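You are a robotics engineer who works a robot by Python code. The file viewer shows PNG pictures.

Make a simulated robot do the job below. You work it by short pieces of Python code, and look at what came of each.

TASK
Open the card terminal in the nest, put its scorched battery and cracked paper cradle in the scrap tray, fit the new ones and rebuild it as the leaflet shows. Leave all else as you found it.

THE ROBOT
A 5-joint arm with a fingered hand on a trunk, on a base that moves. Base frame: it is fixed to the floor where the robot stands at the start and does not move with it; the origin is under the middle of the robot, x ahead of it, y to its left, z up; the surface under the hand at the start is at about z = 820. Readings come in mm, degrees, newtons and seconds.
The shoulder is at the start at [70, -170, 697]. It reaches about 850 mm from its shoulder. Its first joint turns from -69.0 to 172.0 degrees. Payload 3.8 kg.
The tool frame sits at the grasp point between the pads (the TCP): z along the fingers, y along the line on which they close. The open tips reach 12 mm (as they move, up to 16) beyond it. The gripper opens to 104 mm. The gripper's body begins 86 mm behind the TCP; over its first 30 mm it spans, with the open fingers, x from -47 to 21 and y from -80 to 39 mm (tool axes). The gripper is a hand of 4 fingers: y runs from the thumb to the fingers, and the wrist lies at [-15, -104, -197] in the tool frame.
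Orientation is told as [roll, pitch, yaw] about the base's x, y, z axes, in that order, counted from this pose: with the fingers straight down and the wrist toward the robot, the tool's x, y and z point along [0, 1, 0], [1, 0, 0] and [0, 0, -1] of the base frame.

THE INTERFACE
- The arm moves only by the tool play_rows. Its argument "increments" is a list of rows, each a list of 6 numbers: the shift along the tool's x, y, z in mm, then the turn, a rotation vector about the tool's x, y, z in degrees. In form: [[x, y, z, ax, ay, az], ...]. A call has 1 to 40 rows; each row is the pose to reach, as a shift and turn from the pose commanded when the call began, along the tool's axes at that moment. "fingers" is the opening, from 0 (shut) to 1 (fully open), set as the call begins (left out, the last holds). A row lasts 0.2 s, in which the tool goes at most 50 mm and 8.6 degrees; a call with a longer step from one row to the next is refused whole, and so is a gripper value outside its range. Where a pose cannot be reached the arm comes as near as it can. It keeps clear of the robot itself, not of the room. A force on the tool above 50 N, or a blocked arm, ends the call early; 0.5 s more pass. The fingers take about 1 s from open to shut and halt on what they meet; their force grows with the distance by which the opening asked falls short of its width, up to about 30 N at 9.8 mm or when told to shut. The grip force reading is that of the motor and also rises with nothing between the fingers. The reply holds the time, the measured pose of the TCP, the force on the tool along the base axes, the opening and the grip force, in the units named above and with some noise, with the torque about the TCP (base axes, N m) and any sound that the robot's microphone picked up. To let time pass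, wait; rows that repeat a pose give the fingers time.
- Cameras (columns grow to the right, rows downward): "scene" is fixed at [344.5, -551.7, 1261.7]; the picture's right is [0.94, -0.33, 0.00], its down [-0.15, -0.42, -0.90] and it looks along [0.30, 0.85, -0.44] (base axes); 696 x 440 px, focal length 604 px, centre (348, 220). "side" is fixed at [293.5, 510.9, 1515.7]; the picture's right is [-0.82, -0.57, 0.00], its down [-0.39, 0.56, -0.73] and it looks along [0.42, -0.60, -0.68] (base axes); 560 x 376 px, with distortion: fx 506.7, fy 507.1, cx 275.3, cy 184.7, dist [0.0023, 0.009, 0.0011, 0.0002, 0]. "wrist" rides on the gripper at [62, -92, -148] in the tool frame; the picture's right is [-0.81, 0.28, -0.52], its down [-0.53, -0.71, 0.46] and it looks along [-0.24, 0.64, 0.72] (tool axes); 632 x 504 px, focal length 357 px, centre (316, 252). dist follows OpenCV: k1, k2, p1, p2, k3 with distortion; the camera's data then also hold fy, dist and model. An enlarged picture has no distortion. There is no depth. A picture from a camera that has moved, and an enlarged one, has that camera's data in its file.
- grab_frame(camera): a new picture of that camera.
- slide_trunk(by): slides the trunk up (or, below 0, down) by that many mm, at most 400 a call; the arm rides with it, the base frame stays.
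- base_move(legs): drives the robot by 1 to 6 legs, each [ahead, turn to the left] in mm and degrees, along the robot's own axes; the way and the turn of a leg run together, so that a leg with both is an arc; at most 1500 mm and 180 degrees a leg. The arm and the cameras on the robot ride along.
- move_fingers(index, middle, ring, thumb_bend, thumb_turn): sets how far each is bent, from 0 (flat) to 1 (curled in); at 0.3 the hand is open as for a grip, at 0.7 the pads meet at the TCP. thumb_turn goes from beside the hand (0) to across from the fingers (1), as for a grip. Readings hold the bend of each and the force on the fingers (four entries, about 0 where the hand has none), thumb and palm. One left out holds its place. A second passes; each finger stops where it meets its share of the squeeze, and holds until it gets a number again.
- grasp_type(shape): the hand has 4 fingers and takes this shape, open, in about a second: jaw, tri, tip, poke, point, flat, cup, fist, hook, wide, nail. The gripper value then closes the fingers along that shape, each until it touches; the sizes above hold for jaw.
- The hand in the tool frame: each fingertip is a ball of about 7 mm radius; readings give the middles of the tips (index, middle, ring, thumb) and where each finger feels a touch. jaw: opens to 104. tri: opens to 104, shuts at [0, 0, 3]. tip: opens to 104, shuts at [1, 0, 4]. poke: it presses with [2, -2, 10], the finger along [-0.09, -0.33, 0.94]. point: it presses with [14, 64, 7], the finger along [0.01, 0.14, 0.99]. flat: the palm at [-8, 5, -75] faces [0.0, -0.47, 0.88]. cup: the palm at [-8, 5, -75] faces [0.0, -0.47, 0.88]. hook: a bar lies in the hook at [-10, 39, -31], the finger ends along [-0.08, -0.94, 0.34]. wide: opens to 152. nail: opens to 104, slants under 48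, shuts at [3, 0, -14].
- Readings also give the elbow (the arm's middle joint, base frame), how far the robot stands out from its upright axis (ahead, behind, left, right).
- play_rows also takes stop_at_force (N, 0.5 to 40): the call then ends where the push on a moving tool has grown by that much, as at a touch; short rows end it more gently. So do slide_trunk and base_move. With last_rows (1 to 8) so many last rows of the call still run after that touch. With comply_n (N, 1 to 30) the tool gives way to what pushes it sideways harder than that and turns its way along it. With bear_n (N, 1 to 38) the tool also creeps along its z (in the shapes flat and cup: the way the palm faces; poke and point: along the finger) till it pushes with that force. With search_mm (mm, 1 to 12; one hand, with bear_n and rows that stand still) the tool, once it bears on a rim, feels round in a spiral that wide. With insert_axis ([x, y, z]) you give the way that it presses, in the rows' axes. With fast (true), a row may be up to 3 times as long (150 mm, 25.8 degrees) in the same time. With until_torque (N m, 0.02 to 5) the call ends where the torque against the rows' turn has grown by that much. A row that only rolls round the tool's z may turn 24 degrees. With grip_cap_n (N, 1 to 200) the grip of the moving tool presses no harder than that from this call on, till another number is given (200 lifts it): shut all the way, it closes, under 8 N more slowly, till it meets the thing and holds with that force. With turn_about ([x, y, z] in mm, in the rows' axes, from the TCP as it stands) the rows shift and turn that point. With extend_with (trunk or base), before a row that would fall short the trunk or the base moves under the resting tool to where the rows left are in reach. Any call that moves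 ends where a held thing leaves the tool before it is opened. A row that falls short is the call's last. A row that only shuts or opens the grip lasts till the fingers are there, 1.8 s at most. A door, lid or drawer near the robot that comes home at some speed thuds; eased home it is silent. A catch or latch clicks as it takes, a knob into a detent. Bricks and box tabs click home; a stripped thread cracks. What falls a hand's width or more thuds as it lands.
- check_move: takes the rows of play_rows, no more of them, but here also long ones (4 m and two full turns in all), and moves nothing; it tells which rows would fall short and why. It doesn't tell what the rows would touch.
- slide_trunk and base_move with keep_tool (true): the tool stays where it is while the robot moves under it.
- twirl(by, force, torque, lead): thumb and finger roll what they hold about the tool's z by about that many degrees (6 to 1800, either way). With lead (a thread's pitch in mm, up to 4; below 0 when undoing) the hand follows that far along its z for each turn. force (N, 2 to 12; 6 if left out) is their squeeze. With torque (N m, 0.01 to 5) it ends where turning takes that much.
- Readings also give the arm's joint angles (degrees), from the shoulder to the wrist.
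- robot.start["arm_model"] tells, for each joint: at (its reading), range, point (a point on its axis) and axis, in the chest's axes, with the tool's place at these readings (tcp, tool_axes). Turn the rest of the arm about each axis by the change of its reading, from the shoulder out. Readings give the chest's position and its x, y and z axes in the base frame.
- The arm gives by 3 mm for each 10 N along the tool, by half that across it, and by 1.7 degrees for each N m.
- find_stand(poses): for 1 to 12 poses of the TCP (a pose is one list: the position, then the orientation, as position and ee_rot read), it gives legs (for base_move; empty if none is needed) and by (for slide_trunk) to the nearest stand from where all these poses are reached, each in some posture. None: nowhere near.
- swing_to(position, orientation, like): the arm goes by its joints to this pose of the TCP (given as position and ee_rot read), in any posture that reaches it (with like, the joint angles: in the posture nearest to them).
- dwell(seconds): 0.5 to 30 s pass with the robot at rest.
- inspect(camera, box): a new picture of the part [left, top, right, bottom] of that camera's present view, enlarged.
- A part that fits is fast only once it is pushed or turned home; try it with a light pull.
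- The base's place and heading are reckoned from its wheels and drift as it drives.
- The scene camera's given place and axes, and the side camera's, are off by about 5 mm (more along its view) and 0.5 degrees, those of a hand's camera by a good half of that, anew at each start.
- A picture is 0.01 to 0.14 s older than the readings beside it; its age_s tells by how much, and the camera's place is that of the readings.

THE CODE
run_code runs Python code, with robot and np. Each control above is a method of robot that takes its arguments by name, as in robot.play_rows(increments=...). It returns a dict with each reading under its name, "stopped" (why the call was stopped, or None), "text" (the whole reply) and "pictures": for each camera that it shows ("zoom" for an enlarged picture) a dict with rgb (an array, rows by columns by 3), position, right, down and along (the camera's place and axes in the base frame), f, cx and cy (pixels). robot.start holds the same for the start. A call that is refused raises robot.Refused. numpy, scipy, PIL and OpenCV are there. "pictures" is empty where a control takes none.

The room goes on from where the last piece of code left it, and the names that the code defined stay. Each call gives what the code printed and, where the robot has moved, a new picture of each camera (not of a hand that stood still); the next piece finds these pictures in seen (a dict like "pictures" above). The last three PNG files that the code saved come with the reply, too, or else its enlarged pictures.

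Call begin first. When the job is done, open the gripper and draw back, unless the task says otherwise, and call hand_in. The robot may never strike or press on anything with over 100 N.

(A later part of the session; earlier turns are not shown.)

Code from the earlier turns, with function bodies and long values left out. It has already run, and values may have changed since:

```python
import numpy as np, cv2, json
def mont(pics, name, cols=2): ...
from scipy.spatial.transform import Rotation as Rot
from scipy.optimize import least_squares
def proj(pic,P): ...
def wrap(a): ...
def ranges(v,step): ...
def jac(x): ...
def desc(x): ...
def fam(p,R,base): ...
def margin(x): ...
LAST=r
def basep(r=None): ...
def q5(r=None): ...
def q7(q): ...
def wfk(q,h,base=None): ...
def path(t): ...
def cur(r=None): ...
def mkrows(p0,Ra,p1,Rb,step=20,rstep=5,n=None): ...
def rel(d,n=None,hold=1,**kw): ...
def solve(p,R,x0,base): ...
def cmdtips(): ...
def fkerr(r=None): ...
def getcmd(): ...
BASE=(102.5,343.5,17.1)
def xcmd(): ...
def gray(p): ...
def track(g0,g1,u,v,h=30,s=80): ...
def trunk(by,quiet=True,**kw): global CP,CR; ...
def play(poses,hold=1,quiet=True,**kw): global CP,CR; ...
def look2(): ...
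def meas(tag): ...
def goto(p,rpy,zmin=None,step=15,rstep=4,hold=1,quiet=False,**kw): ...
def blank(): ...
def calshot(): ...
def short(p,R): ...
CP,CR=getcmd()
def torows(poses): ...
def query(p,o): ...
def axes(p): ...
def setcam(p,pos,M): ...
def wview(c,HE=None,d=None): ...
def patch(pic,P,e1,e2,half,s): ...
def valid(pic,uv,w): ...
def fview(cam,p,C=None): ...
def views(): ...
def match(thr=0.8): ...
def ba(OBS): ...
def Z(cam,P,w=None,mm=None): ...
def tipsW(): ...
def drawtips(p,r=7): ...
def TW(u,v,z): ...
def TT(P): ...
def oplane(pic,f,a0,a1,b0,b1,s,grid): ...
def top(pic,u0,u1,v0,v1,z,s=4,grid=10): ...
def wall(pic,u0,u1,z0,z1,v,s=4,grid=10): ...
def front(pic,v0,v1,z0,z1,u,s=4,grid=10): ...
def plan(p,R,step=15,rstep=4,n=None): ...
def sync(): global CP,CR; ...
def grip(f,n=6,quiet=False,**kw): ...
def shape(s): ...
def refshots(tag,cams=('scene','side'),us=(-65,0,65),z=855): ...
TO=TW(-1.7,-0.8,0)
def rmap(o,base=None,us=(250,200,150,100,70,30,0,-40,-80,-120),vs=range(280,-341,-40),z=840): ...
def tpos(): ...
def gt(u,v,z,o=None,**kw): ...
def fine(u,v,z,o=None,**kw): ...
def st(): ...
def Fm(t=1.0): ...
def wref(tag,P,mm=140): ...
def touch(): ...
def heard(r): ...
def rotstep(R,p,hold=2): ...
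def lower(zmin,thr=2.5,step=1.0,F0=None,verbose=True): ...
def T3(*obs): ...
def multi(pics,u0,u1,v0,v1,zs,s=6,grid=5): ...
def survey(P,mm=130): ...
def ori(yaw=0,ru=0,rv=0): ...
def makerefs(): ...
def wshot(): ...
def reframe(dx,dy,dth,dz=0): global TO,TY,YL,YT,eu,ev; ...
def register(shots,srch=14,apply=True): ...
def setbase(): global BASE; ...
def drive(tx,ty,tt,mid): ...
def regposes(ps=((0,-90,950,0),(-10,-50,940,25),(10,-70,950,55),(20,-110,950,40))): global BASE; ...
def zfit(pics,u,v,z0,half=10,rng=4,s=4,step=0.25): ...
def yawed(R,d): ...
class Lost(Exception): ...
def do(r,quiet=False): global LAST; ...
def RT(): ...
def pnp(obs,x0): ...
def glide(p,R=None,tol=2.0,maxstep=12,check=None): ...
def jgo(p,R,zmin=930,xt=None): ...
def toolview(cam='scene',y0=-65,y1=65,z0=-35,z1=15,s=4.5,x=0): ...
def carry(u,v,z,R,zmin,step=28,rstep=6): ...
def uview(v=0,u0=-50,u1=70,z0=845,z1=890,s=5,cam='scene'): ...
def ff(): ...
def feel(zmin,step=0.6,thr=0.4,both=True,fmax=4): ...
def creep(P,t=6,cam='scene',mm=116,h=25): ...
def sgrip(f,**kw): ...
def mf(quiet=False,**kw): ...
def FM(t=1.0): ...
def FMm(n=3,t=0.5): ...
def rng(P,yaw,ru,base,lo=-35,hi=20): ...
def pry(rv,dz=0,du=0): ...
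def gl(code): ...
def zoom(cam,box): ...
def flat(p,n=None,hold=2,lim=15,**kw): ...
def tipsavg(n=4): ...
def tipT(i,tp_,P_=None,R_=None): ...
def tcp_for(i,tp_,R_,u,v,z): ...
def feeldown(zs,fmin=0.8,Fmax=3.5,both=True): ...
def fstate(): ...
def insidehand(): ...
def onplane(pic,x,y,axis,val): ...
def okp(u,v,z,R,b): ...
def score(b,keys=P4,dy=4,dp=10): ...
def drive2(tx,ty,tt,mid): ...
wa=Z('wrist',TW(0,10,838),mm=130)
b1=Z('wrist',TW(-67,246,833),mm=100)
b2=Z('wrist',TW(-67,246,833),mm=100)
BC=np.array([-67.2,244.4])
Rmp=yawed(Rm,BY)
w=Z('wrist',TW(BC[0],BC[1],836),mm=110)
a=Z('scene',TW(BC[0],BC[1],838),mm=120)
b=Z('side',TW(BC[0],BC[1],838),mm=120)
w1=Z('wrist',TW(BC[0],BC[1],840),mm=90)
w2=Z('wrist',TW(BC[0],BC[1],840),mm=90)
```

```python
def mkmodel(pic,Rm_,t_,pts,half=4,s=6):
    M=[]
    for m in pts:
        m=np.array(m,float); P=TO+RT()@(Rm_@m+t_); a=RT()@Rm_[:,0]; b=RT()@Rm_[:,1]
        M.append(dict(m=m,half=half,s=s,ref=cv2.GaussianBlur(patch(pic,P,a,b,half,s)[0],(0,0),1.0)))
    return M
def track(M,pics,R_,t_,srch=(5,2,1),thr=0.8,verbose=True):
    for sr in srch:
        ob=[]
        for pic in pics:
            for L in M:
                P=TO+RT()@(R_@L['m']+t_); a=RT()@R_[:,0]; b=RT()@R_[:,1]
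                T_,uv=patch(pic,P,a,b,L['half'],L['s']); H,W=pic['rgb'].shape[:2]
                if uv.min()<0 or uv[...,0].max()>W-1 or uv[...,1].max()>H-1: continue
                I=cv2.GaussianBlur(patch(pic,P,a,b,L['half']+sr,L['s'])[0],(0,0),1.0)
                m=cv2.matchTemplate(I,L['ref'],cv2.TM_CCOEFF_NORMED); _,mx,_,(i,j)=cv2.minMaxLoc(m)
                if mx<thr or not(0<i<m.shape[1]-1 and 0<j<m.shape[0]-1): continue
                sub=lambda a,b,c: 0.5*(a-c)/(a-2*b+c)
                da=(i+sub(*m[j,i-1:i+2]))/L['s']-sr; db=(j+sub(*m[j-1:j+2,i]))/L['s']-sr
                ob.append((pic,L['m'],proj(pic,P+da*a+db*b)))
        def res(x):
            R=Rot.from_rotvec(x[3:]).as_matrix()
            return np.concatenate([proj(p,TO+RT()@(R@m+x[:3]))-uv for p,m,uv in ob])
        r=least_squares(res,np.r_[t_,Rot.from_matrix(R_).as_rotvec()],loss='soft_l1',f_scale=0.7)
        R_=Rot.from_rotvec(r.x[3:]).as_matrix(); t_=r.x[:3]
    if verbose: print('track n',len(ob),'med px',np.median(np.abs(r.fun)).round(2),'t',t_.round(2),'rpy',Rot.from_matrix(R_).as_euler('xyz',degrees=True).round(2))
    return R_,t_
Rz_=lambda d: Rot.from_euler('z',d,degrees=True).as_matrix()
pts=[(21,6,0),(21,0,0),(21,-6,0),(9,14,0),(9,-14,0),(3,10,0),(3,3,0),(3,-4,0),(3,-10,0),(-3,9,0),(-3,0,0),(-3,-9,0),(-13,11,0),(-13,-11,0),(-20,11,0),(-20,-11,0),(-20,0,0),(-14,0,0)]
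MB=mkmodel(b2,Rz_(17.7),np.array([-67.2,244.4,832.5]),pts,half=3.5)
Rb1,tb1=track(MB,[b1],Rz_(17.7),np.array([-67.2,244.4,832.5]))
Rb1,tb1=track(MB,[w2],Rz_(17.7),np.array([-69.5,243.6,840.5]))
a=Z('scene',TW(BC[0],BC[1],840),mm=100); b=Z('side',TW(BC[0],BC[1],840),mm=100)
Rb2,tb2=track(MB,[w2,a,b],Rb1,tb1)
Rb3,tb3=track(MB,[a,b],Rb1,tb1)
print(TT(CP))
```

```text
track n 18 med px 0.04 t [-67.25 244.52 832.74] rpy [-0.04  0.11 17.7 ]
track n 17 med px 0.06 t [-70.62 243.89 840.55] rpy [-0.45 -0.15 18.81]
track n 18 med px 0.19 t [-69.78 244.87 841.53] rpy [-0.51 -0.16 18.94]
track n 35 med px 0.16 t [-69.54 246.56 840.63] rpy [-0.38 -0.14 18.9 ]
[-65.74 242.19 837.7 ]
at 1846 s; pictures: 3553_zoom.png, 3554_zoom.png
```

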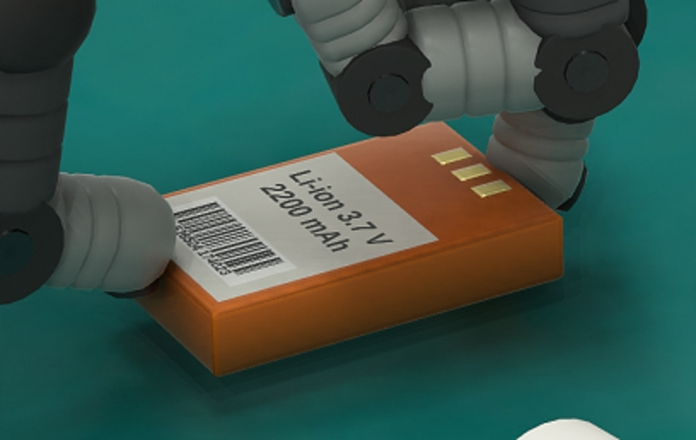

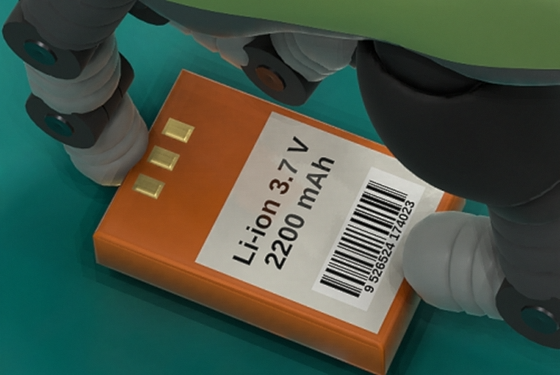

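```python
def inhand(R_,t_):
    Rh=RT().T@CR; return Rh.T@R_, Rh.T@(t_-TT(CP))
def predict(ih):
    Rh=RT().T@CR; return Rh@ih[0], TT(CP)+Rh@ih[1]
IHB=inhand(Rb1,tb1); print(IHB[1])
trunk(20); trunk(32); print(ff())
Rbs=yawed(Rmp,-18.8)
carry(-40,130,890,yawed(Rmp,-10),888,step=15,rstep=3); print(ff())
carry(0.6,8.4,885,Rbs,885,step=15,rstep=3); print(ff()); sync(); st()
R_,t_=predict(IHB); print(t_)
w=Z('wrist',TW(*t_),mm=110); a=Z('scene',TW(*t_),mm=110); b=Z('side',TW(*t_),mm=110)
track(MB,[w],R_,t_); track(MB,[a,b],R_,t_)
mont([a,b,w],'z1.png',2)
```

```text
[ 2.76 -3.95 -3.4 ]
[3.1 0.1 0.  2.9]
Traceback (most recent call last):
  File "code216", line 8, in <module>
    carry(-40,130,890,yawed(Rmp,-10),888,step=15,rstep=3); print(ff())
    ~~~~~^^^^^^^^^^^^^^^^^^^^^^^^^^^^^^^^^^^^^^^^^^^^^^^^
  File "code75", line 3, in carry
    t0=LAST['time']; goto(TW(u,v,z),R,zmin=zmin,step=step,rstep=rstep,hold=0,quiet=True); print('carried in %.1f s'%(LAST['time']-t0),touch(),LAST['width'])
                     ~~~~^^^^^^^^^^^^^^^^^^^^^^^^^^^^^^^^^^^^^^^^^^^^^^^^^^^^^^^^^^^^^^^
  File "code23", line 9, in goto
    pl=plan(p,R,step,rstep); zs=np.array([q[0][2] for q in pl]); h=xcmd()[5]
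  File "code29", line 29, in plan
    if x is None or (x[:5]<LO-1).any() or (x[:5]>HI+1).any(): raise Exception('unreachable at %s %s %s'%(pk,R2rpy(Rk),x))
                                                              ^^^^^^^^^^^^^^^^^^^^^^^^^^^^^^^^^^^^^^^^^^^^^^^^^^^^^^^^^^^
Exception: unreachable at [565.53 165.12 889.7 ] [ 0.69 -7.97  1.46] None
at 1848 s; pictures: scene, wrist, side
```

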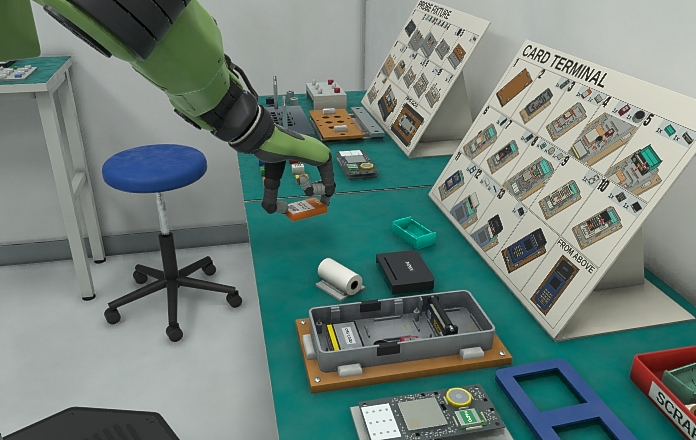

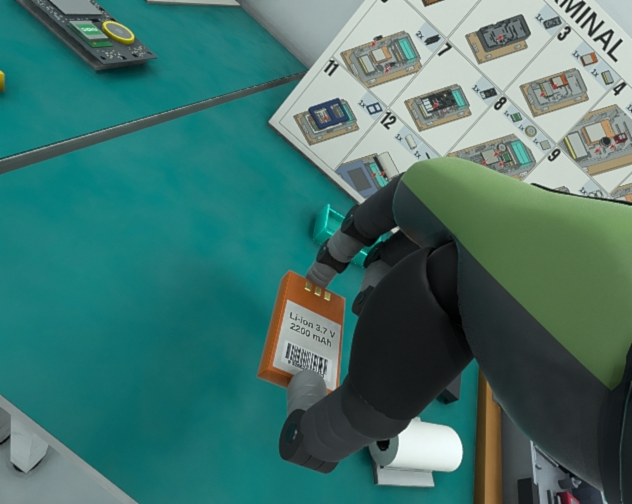

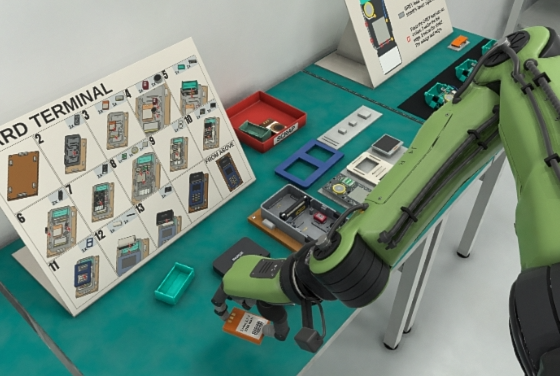

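```python
np.set_printoptions(linewidth=200,suppress=True)
for f in np.linspace(0,1,9):
    u=-65.7+66.3*f; v=242.2-233.8*f
    row=[]
    for y,p in [(12.7,-8),(20,-8),(30,-8),(12.7,0),(0,-8),(-6,-8)]:
        x=fam(TW(u,v,890),yawed(ori(-5,0,p),y+5),BASE)
        row.append('%-28s'%(None if x is None else str(x.round(0).astype(int).tolist()).replace(' ','')))
    print(round(u),round(v),*row)
```

```text
-66 242 [-45,87,138,-58,99,1249]     [-44,80,133,-48,86,1272]     [-45,79,127,-35,78,1292]     [-58,113,133,-53,125,1270]   [-58,116,142,-73,139,1233]   None                        
-57 213 [-42,71,127,-48,82,1301]     [-43,71,123,-39,77,1315]     [-46,74,119,-27,73,1323]     [-56,102,128,-47,115,1290]   [-33,52,127,-61,70,1320]     [-30,51,131,-70,73,1301]    
-49 184 [-40,62,117,-38,73,1347]     [-43,67,115,-30,72,1347]     [-46,72,112,-20,71,1346]     [-55,94,122,-41,107,1311]    None                         [-36,60,126,-63,83,1312]    
-41 155 [-40,60,109,-30,70,1375]     [-43,65,108,-23,71,1368]     [-46,71,105,-13,70,1362]     [-54,89,116,-35,101,1331]    None                         None                        
-33 125 [-40,60,102,-24,71,1391]     [-43,65,101,-16,71,1382]     [-46,70,98,-6,69,1372]       [-53,85,109,-28,97,1347]     None                         None                        
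-24 96 [-40,61,96,-17,72,1400]      [-43,66,95,-10,71,1390]      [-46,71,92,0,70,1378]        [-53,83,103,-22,95,1358]     None                         None                        
-16 67 [-41,63,90,-11,74,1403]      [-43,67,89,-4,73,1393]       [-46,71,86,6,70,1379]        [-53,82,97,-16,94,1366]      [-33,52,88,-22,70,1436]      None                        
-8 38 [-41,65,84,-6,75,1402]       [-43,68,83,2,74,1392]        [-46,72,80,12,71,1376]       [-53,81,90,-10,94,1369]      [-36,57,85,-18,76,1423]      None                        
1 8 [-41,66,79,0,77,1397]        [-43,69,77,8,75,1386]        [-46,74,74,18,72,1369]       [-53,81,84,-4,94,1368]       [-38,61,82,-13,80,1414]      [-35,58,82,-19,81,1423]
at 1848 s; pictures: none, as the robot has not moved
```

```python
for p in (-11,-10,-9,-8,-7,-6,-5,-4):
    print(p,[ (lambda x: None if x is None else x.round(0).astype(int).tolist())(fam(TW(0.6,8.4,843),yawed(ori(-5,0,p),y+5),BASE)) for y in (-9,-6.1,-3)])
carry(-57,213,890,yawed(Rmp,5),888,step=10,rstep=2); print(ff())
carry(-5,20,890,yawed(Rmp,3),888,step=15,rstep=3); print(ff()); sync(); st()
```

```text
-11 [None, None, None]
-10 [None, None, [-28, 50, 72, -10, 69, 1412]]
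-9 [None, [-29, 52, 75, -15, 73, 1405], [-33, 55, 78, -14, 75, 1389]]
-8 [[-33, 56, 81, -22, 80, 1384], [-35, 58, 82, -19, 81, 1376], [-36, 60, 82, -16, 81, 1371]]
-7 [[-39, 63, 87, -24, 89, 1357], [-39, 63, 86, -21, 87, 1358], [-40, 64, 85, -18, 85, 1357]]
-6 [[-43, 68, 90, -26, 95, 1341], [-43, 68, 88, -22, 92, 1345], [-42, 67, 87, -19, 90, 1347]]
-5 [[-46, 73, 91, -26, 100, 1332], [-45, 71, 90, -23, 97, 1336], [-45, 71, 88, -19, 94, 1339]]
-4 [[-49, 76, 92, -26, 105, 1326], [-48, 75, 91, -23, 101, 1329], [-47, 74, 89, -19, 97, 1332]]
carried in 4.3 s  [[5.5, 22.7, 3.8], -, -, [0.9, -32.9, -4.3]] 51.4
[3.  0.  0.1 3. ]
carried in 7.6 s  [[6.0, 22.9, 4.1], -, -, [0.4, -32.6, -3.7]] 51.4
[3.1 0.  0.1 2.9]
T cmd [ -5.97  20.27 889.22] [ 0.72 -8.09  9.47] read [ -5.38  20.53 889.1 ] [0.8, -7.9, 9.7] F [0.1, 0.3, -0.1] w 51.4
at 1860 s; pictures: scene, wrist, side
```

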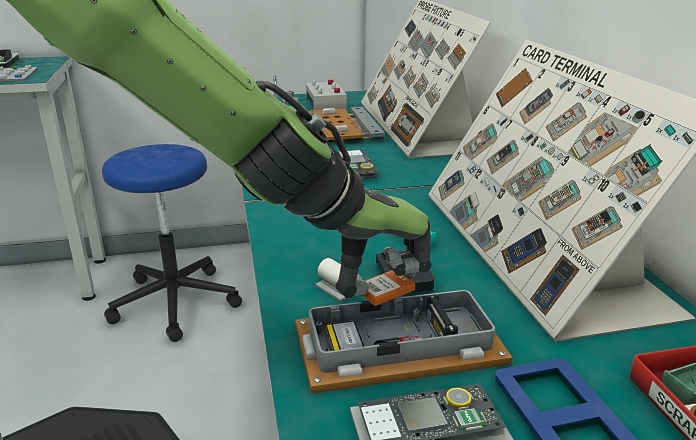

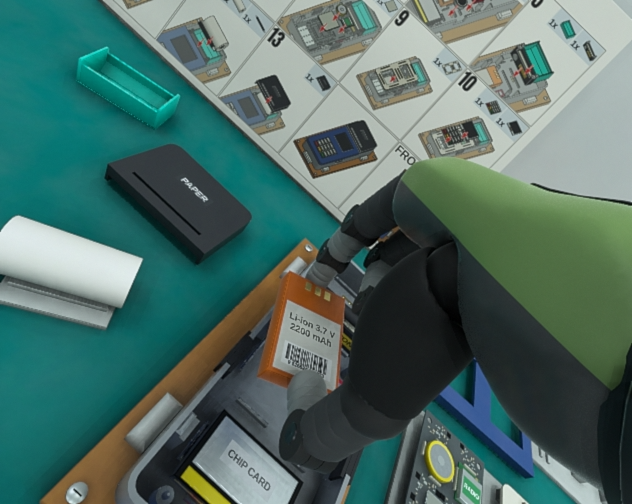

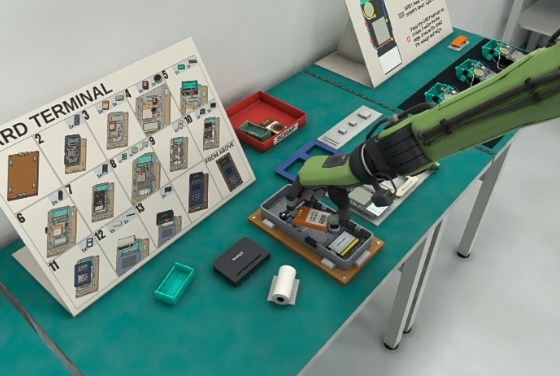

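```python
Rbs=ori(-6.1,0,-7)
def tcp_obj(ih,R,c): return np.array(c,float)-(RT().T@R)@ih[1]
BAY=np.array([-3.5,11.6,846.1]); Pb=tcp_obj(IHB,Rbs,BAY); print(Pb)
fine(Pb[0],Pb[1],880,Rbs,zmin=880,step=8,rstep=2); print(ff())
R_,t_=predict(IHB); print(t_,Rot.from_matrix(R_).as_euler('xyz',degrees=True))
w=Z('wrist',TW(*t_),mm=130); a=Z('scene',TW(*t_),mm=120); b=Z('side',TW(*t_),mm=120)
Rw_,tw_=track(MB,[w],R_,t_); track(MB,[a,b],R_,t_)
mont([a,b,w],'z1.png',2)
```

```text
[  0.52   8.43 843.17]
T cmd [  0.51   8.17 879.95] [  0.75  -6.94 -12.34] read [  0.86   9.34 880.2 ] [0.7, -7.0, -12.2] F [-0.3, -0.3, -0.3] w 51.4 
[3.  0.1 0.  2.9]
[ -3.51  11.34 882.88] [-0.27  0.88  0.01]
track n 18 med px 0.04 t [ -3.18  11.54 883.29] rpy [-0.25  0.65 -0.  ]
track n 32 med px 0.22 t [ -2.62  13.38 883.19] rpy [-0.12  0.65 -0.03]
at 1863 s; pictures: scene, wrist, side, z1.png
```

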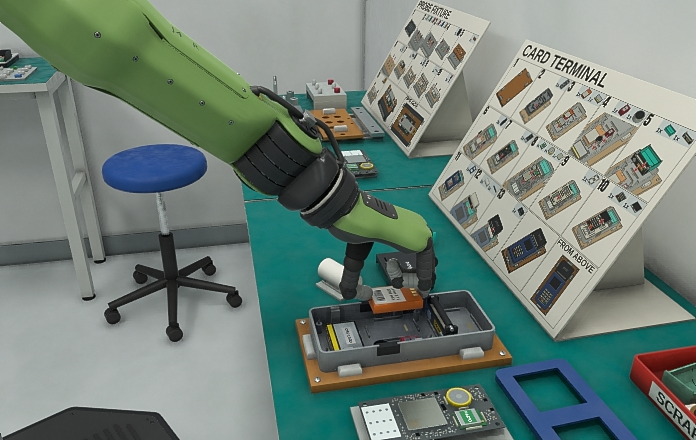

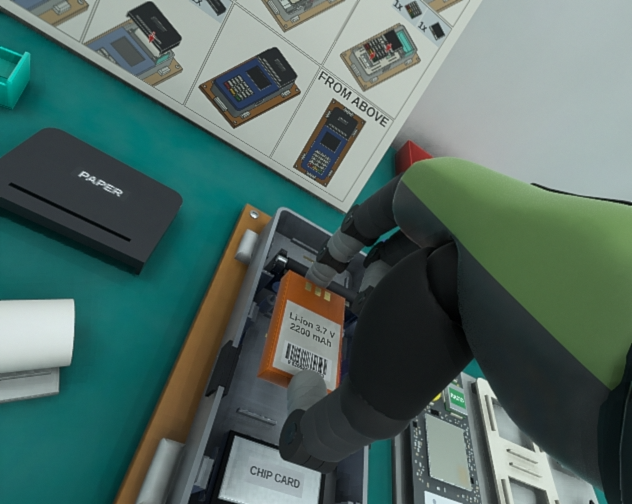

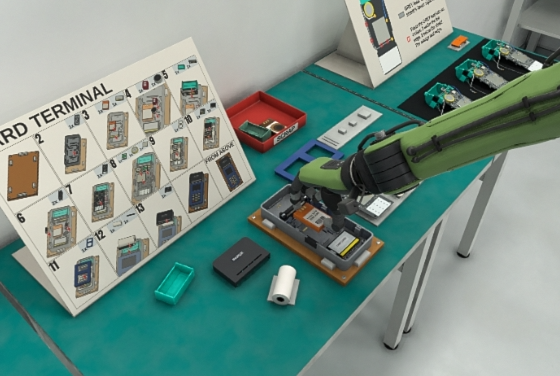

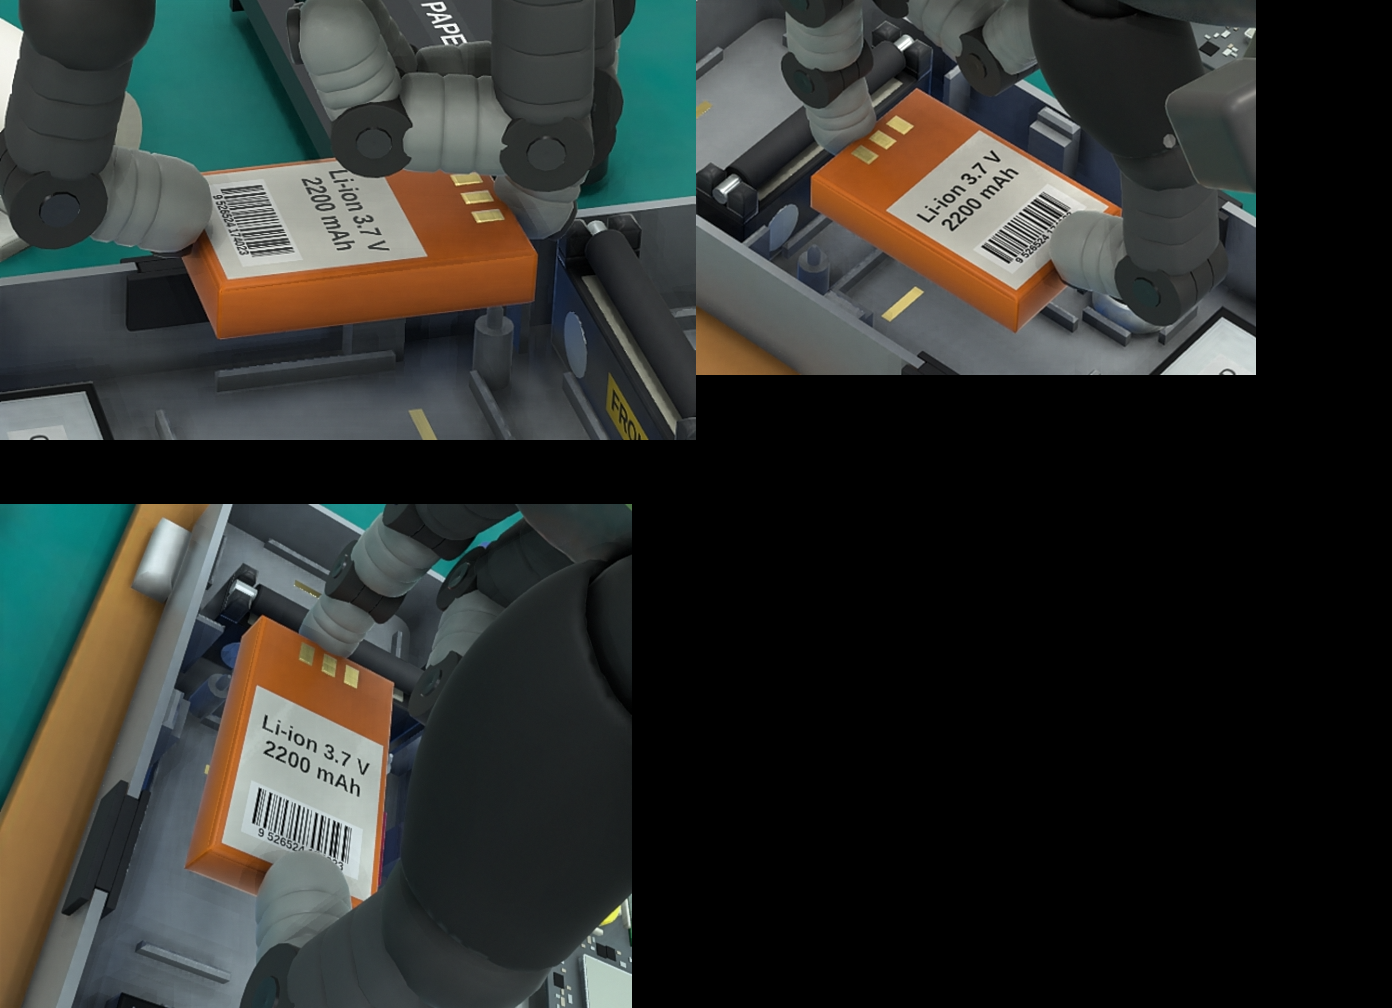

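```python
a=Z('scene',TW(-3,12,845),mm=110); b=Z('side',TW(-3,12,845),mm=110); w=Z('wrist',TW(-10,15,845),mm=120)
mont([top(p,-50,45,-20,45,838.5,s=7,grid=10) for p in (a,b,w,wa)],'z1.png',2)
```

```text
at 1863 s; pictures: z1.png
```

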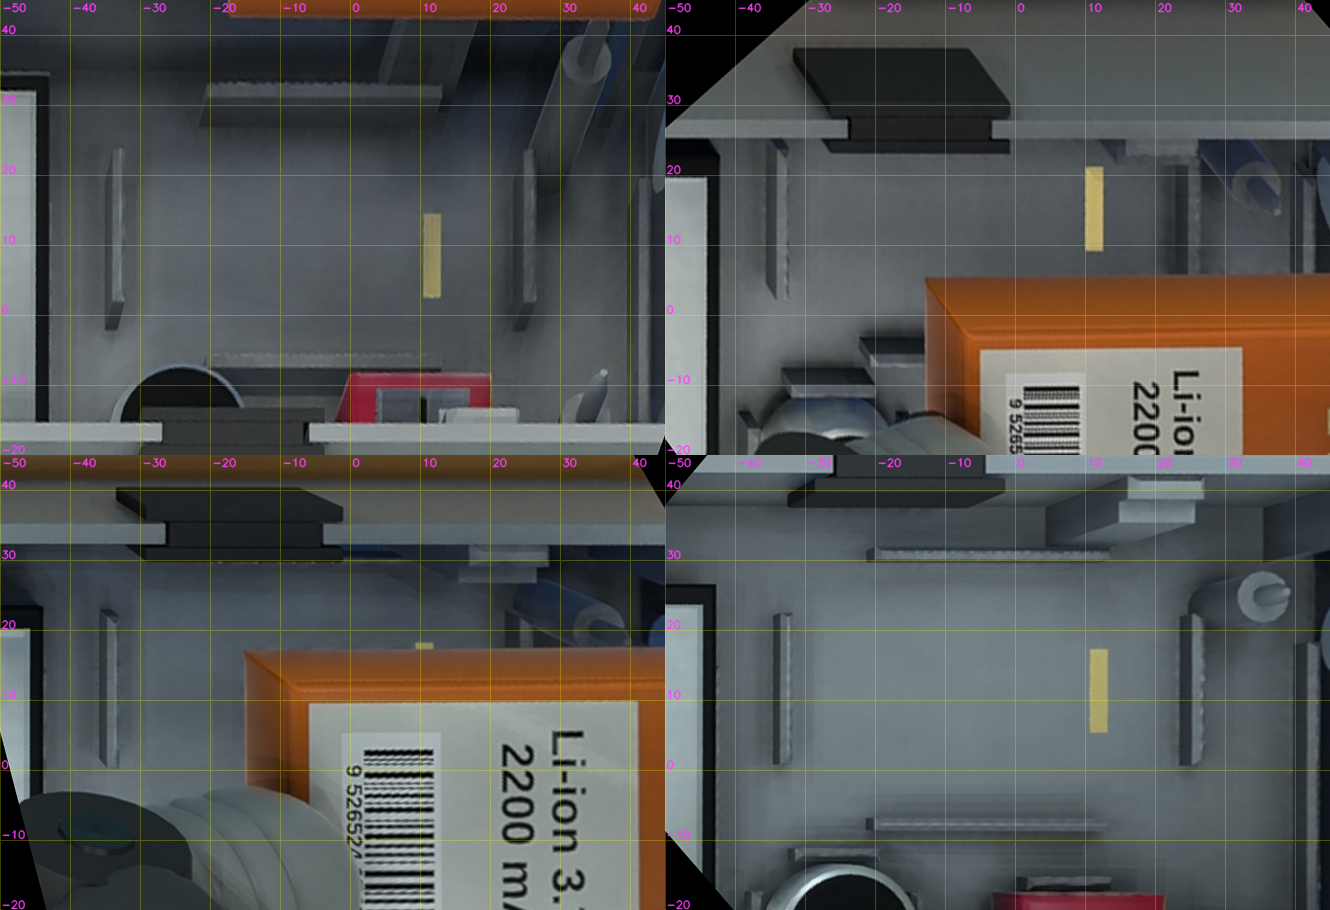

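```python
p=TT(CP); rotstep(CR,TW(p[0]-1.25,p[1]-0.2,p[2])); sync(); st()
trunk(-18); print(ff(),FM(0.5)[0]); feeldown([857,853,851],fmin=9,Fmax=0.8)
R_,t_=predict(IHB); print(t_)
w=Z('wrist',TW(-8,14,848),mm=120); a=Z('scene',TW(*t_),mm=110); b=Z('side',TW(*t_),mm=110)
Rw_,tw_=track(MB,[w],R_,t_); track(MB,[a,b],R_,t_)
mont([a,b,w,top(w,-50,45,-20,45,838.5,s=7,grid=10)],'z1.png',2)
```

```text
T cmd [ -0.75   7.91 879.99] [  0.75  -6.97 -12.33] read [  0.22   8.77 879.9 ] [0.8, -6.8, -12.2] F [-0.7, 1.2, -0.3] w 51.4 
[3.  0.  0.  3.1] [-0.11 -0.14 -0.34]
857.0 [3. 0. 0. 3.]  [[6.2, 22.6, 4.1], -, -, [0.9, -31.9, -2.8]] [-0.48 -0.02 -0.47] []
853.0 [3. 0. 0. 3.]  [[6.5, 22.9, 4.2], -, -, [1.3, -31.8, -2.7]] [ 0.37 -0.04 -0.5 ] []
851.0 [2.9 0.1 0.  3.2]  [[5.7, 23.2, 4.3], -, -, [1.2, -31.6, -4.0]] [ 0.23 -0.09 -0.31] []
[ -4.77  11.07 853.93]
track n 18 med px 0.03 t [ -3.9   10.73 854.  ] rpy [-0.19  0.58  0.  ]
track n 32 med px 0.25 t [ -3.83  12.46 853.79] rpy [-0.26  0.64 -0.03]
at 1870 s; pictures: scene, wrist, side, z1.png
```

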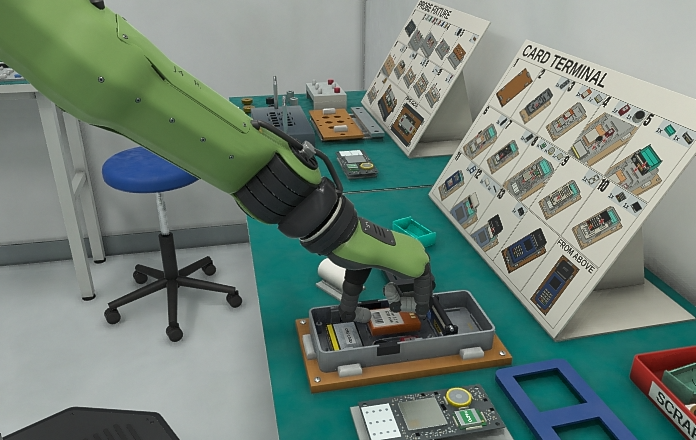

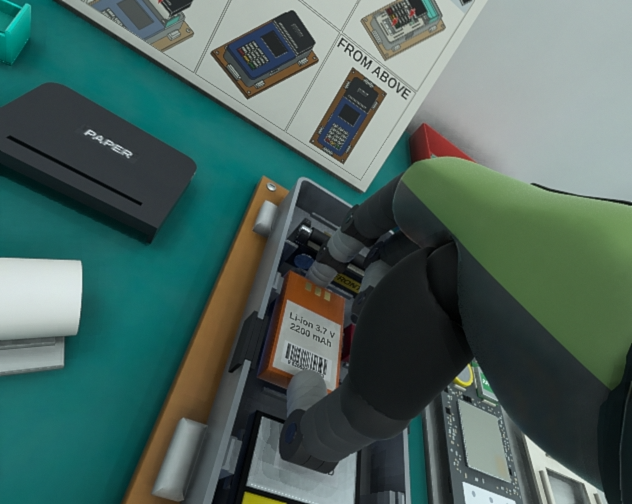

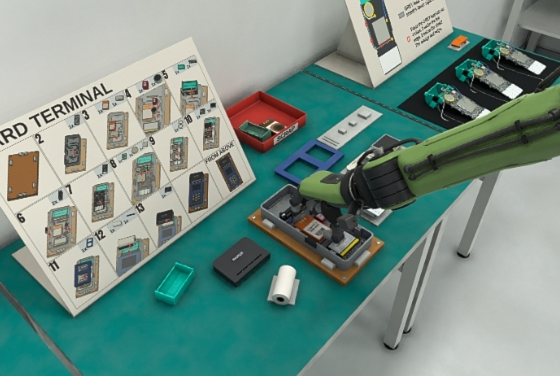

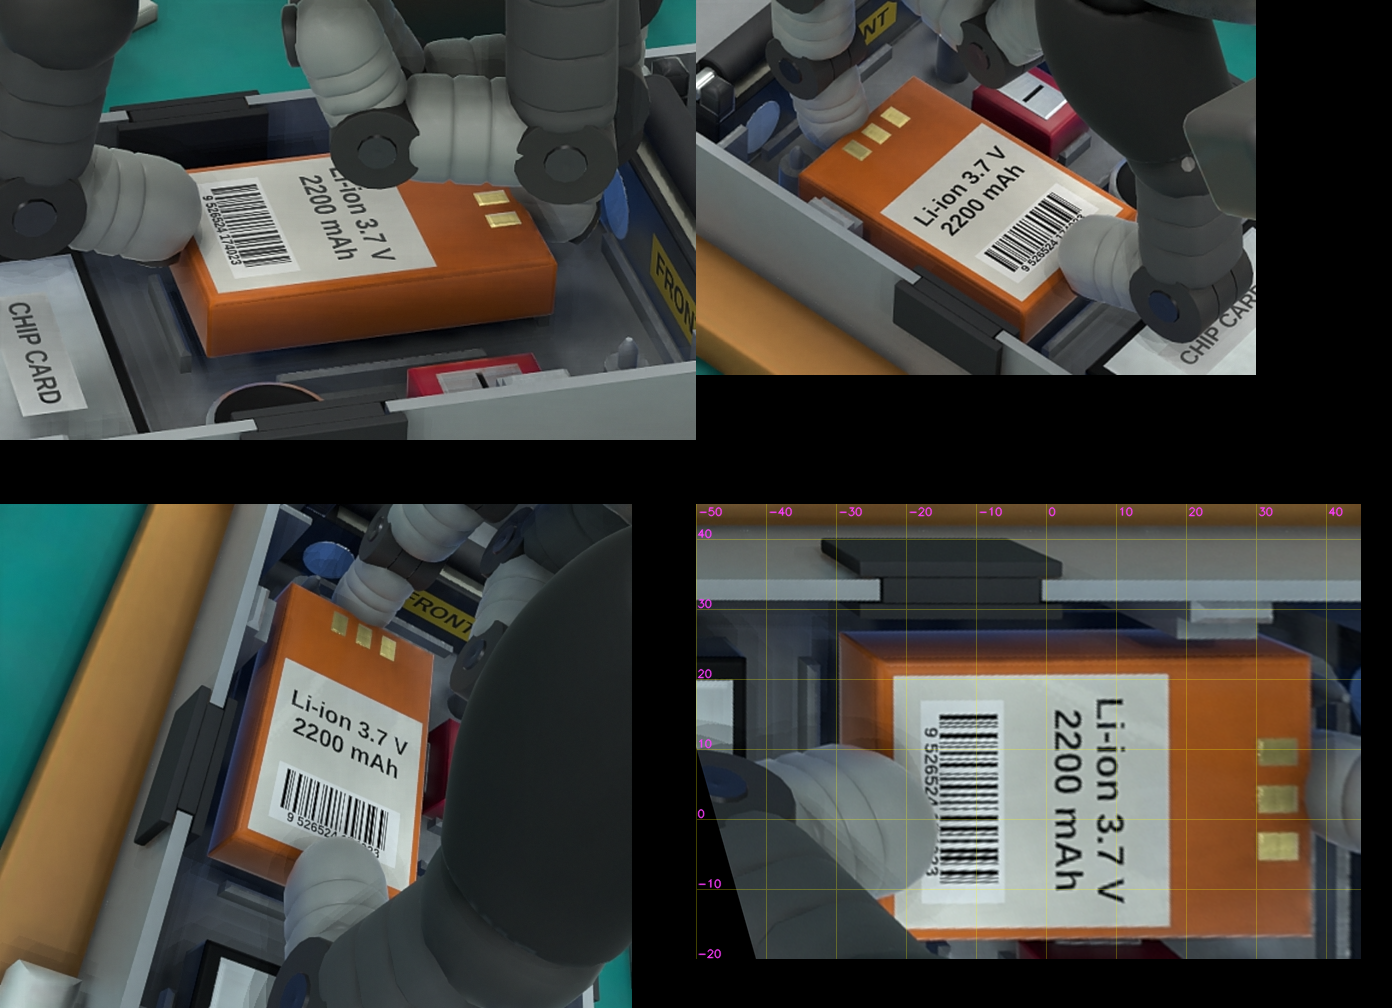

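```python
p=TT(CP); rotstep(CR,TW(p[0],p[1]+0.6,p[2])); 
feeldown([848,846.5,845.5,844.5,843.5,842.7,842,841.3,840.6],fmin=9,Fmax=1.5)
R_,t_=predict(IHB); print(t_)
w=Z('wrist',TW(-8,14,848),mm=120); a=Z('scene',TW(*t_),mm=110); b=Z('side',TW(*t_),mm=110)
Rw_,tw_=track(MB,[w],R_,t_); track(MB,[a,b],R_,t_)
mont([a,b],'z1.png',2)
```

```text
848.0 [3.1 0.1 0.  3. ]  [[5.5, 22.9, 4.2], -, -, [1.1, -31.6, -2.0]] [-0.16 -0.47  0.01] []
846.5 [3.  0.  0.1 3. ]  [[6.2, 23.5, 4.2], -, -, [1.0, -32.1, -2.6]] [-0.62  0.2   0.03] []
845.5 [3.  0.  0.1 3. ]  [[5.7, 22.8, 3.3], -, -, [1.2, -32.0, -3.5]] [ 0.18 -0.15  0.36] []
844.5 [3.  0.1 0.1 3. ]  [[5.7, 23.3, 4.8], -, -, [1.4, -31.0, -3.1]] [ 0.01  0.05 -0.42] []
843.5 [3. 0. 0. 3.]  [[6.1, 22.4, 4.2], -, -, [0.6, -31.8, -3.0]] [-0.12  0.04 -0.2 ] []
842.7 [3.  0.  0.1 3. ]  [[5.9, 23.5, 3.8], -, -, [0.6, -32.6, -2.2]] [ 0.42  0.17 -0.42] []
842.0 [3.5 0.  0.1 3.2]  [[6.0, 22.6, 5.1], -, -, [1.4, -31.5, -3.8]] [ 0.27 -0.1   2.16] []
[ -4.77  11.67 844.93]
track n 18 med px 0.04 t [ -4.49  11.72 845.84] rpy [-0.09  0.13 -0.05]
track n 32 med px 0.19 t [ -4.44  12.89 846.15] rpy [-0.1   0.18 -0.1 ]
at 1879 s; pictures: scene, wrist, side, z1.png
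```

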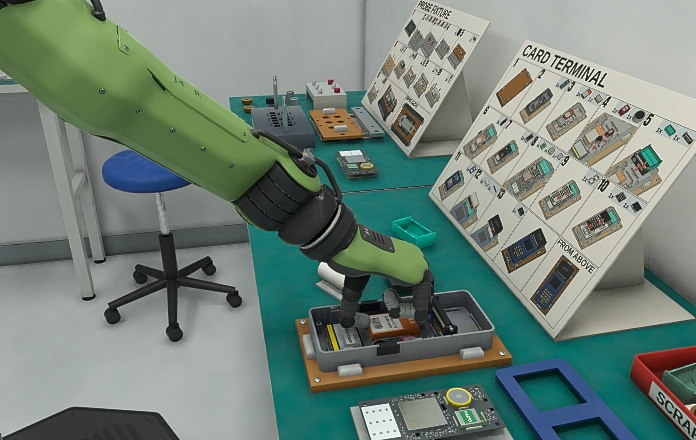

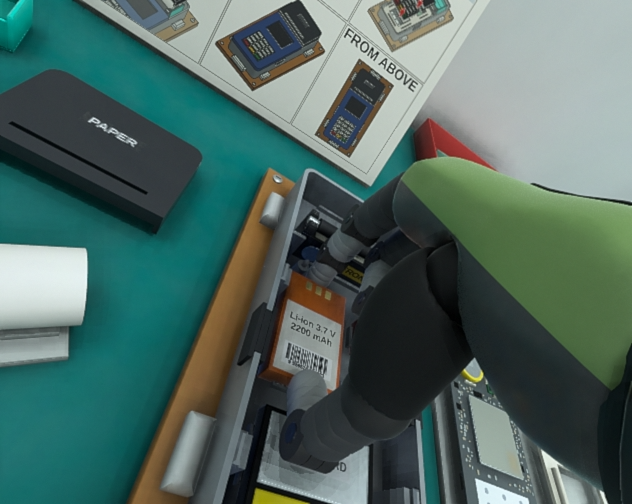

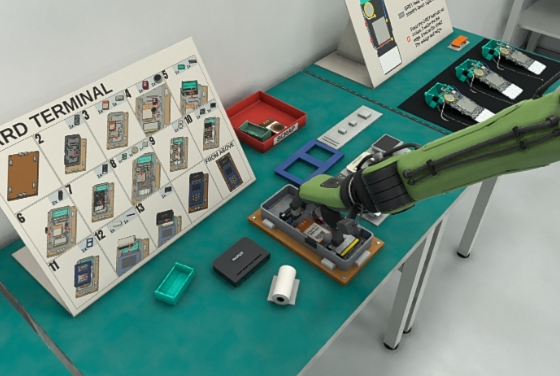

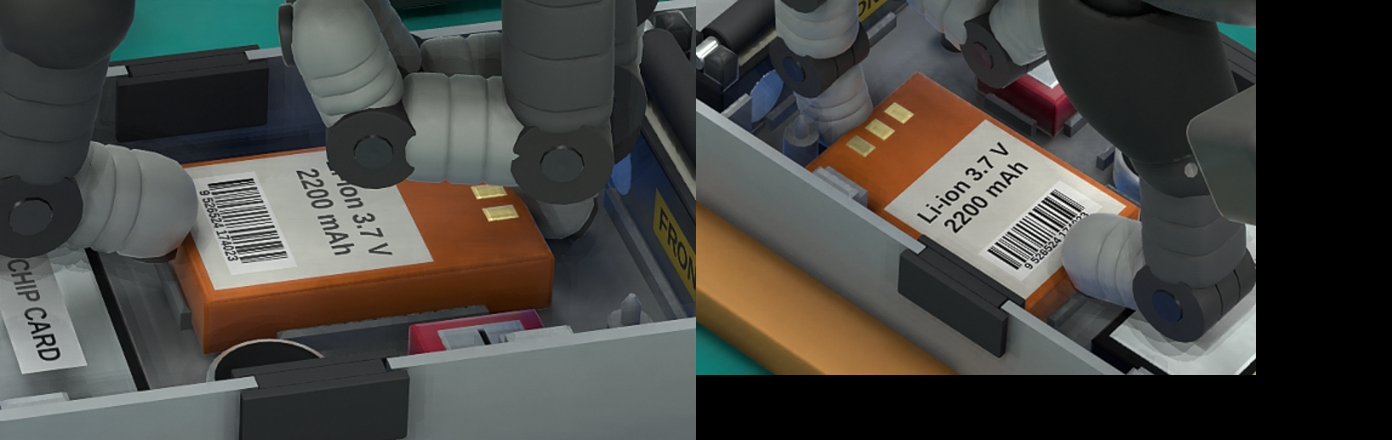

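```python
feeldown([841.4,840.8,840.2],fmin=9,Fmax=4.5)
print(LAST['text'][-300:])
```

```text
>> heard: snap
841.4 [3.8 0.  0.  3.7]  [[6.3, 24.4, 5.6], -, -, [0.2, -29.8, -3.0]] [0.24 0.27 2.98] ['heard: snap']
840.8 [3.8 0.  0.  3.7]  [[6.6, 23.3, 4.8], -, -, [1.4, -30.7, -4.1]] [ 0.27 -0.04  3.39] []
840.2 [4.  0.  0.  4.9]  [[5.5, 24.0, 5.0], -, -, [1.3, -30.9, -5.4]] [-0.36 -0.66  4.65] []
 -20.4, 85.7]
elbow: [262.8, -36.8, 1220.0]
trunk travel left (down, up): [-810.0, 130.0]
robot x, y, heading: [93.3, 403.7, 21.8]
stands out: [362.0, 272.0, 309.0, 625.0]
chest position: [92.8, 401.6, 1360.3]
chest axes: [[0.9293, 0.3692, 0.0004], [-0.3692, 0.9293, -0.0003], [-0.0004, 0.0002, 1.0]]
at 1882 s; pictures: scene, wrist, side
```

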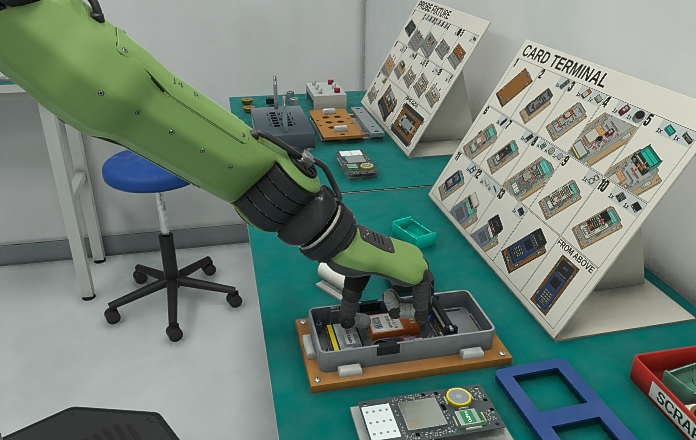

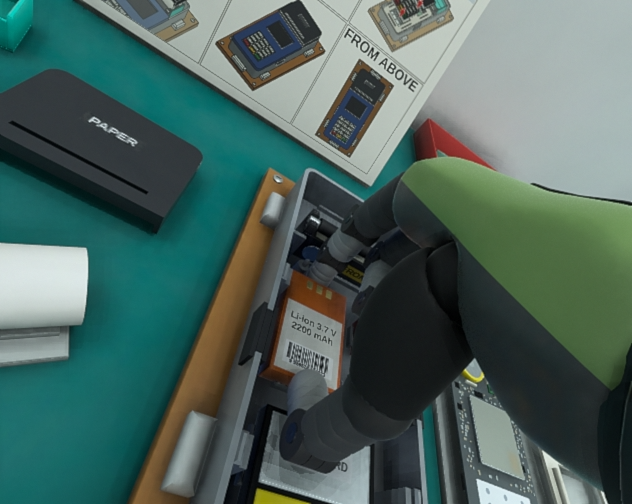

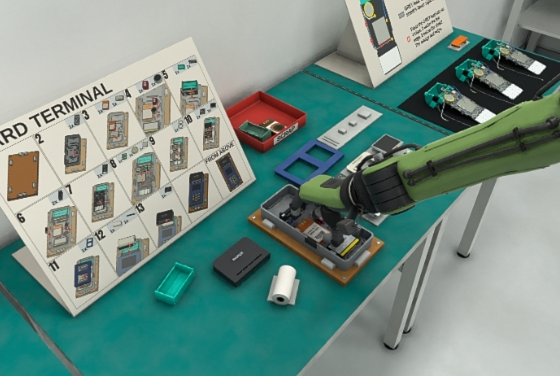

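```python
trunk(1.2); mf(index=0.51); robot.dwell(seconds=0.8); print(ff(),FM(0.5)[0])
p=TT(CP); print(flat(TW(p[0]-2.8,p[1],p[2]))); print(ff(),FM(0.5)[0],touch(),heard(LAST))
mf(index=0.495); print(ff(),FM(0.5)[0])
```

```text
{'index': 0.51} [0.51, 0.93, 0.95, 0.38, 1.0] [[7.2, 29.9, 4.9], [-9.0, -2.1, -46.9], [-25.0, -7.6, -55.3], [-0.5, -35.6, -11.5]] [1.3 0.1 0.  0.7]
[1.3 0.1 0.  0.7] [0.   0.04 0.37]
8.616410609058898
[7.7 0.  0.1 0.1] [ 2.5  -4.38  3.79]  [[10.9, 30.6, 6.8], -, -, -] []
{'index': 0.495} [0.48, 0.93, 0.95, 0.38, 1.0] [[6.6, 35.4, 4.6], [-9.0, -2.1, -46.9], [-25.0, -7.6, -55.3], [0.0, -35.3, -12.0]] [3.2 0.1 0.  0.2]
[3.2 0.1 0.  0.2] [ 1.68 -1.75  0.48]
at 1889 s; pictures: scene, wrist, side
```

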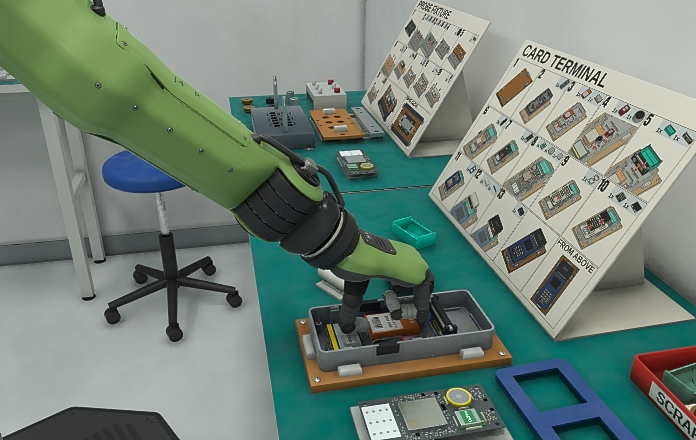

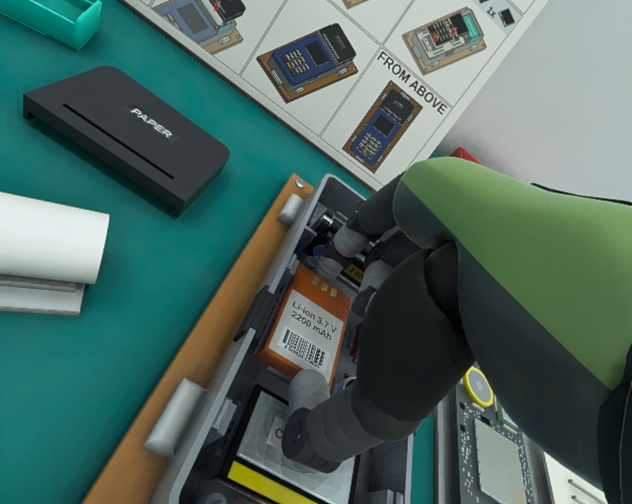

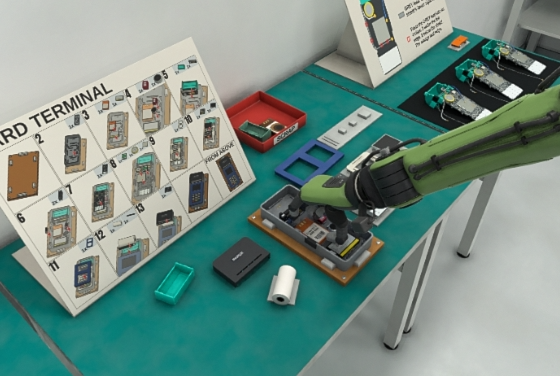

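```python
p=TT(CP); print(flat(TW(p[0]+1.5,p[1],p[2]))); print(ff(),FM(0.5)[0],touch(),heard(LAST))
```

```text
-2.8014378246512712
[2.3 0.1 0.1 0.1] [-1.65  0.46  1.21]  [[7.8, 28.7, 6.3], -, -, -] []
at 1891 s; pictures: scene, wrist, side
```

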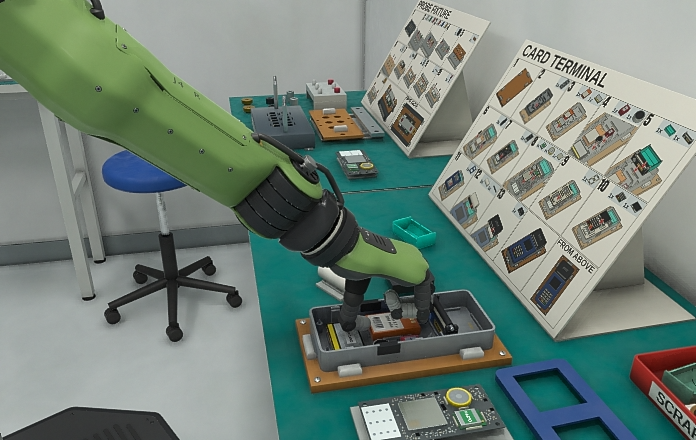

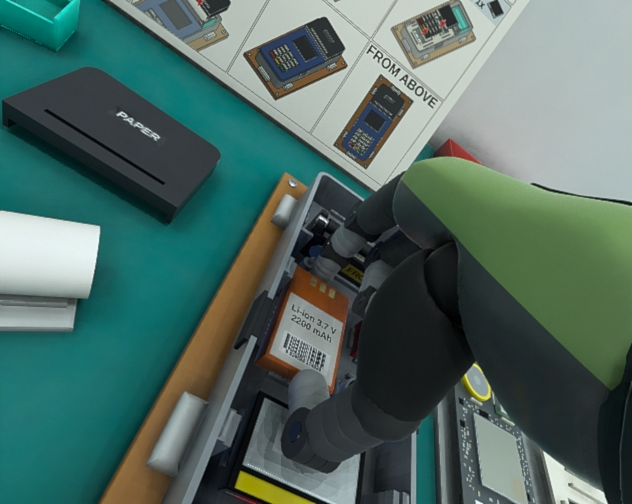

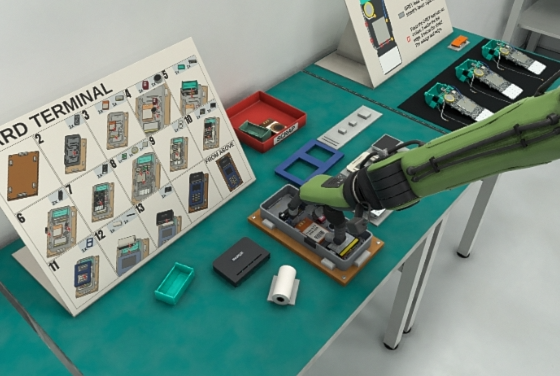

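```python
st(); tp=tipsavg(2); print(tp.round(1)); print([tipT(i,tp).round(1) for i in (0,3)], touch(),ff(),FM(0.6))
w=Z('wrist',TW(28,14,845),mm=60); a=Z('scene',TW(20,12,845),mm=70); b=Z('side',TW(25,12,845),mm=70)
mont([a,b,w],'z1.png',2)
```

```text
T cmd [ -2.05   8.51 841.4 ] [ 0.75 -6.97 -6.52] read [ -1.29   8.81 841.1 ] [0.7, -7.3, -6.5] F [0.2, -0.1, 0.4] w 54.9 
[[  6.1  34.4   3.2]
 [ -9.   -2.1 -46.9]
 [-25.   -7.6 -55.3]
 [  0.  -35.3 -12. ]]
[array([ 32.5,  14.4, 842.5]), array([-38.5,   8.6, 849. ])]  [[13.5, 31.9, 2.9], -, -, -] [0.7 0.  0.1 0. ] (array([-1.21,  0.03,  0.96]), array([ 0.02, -0.02, -0.01]))
at 1893 s; pictures: scene, wrist, side, z1.png
```

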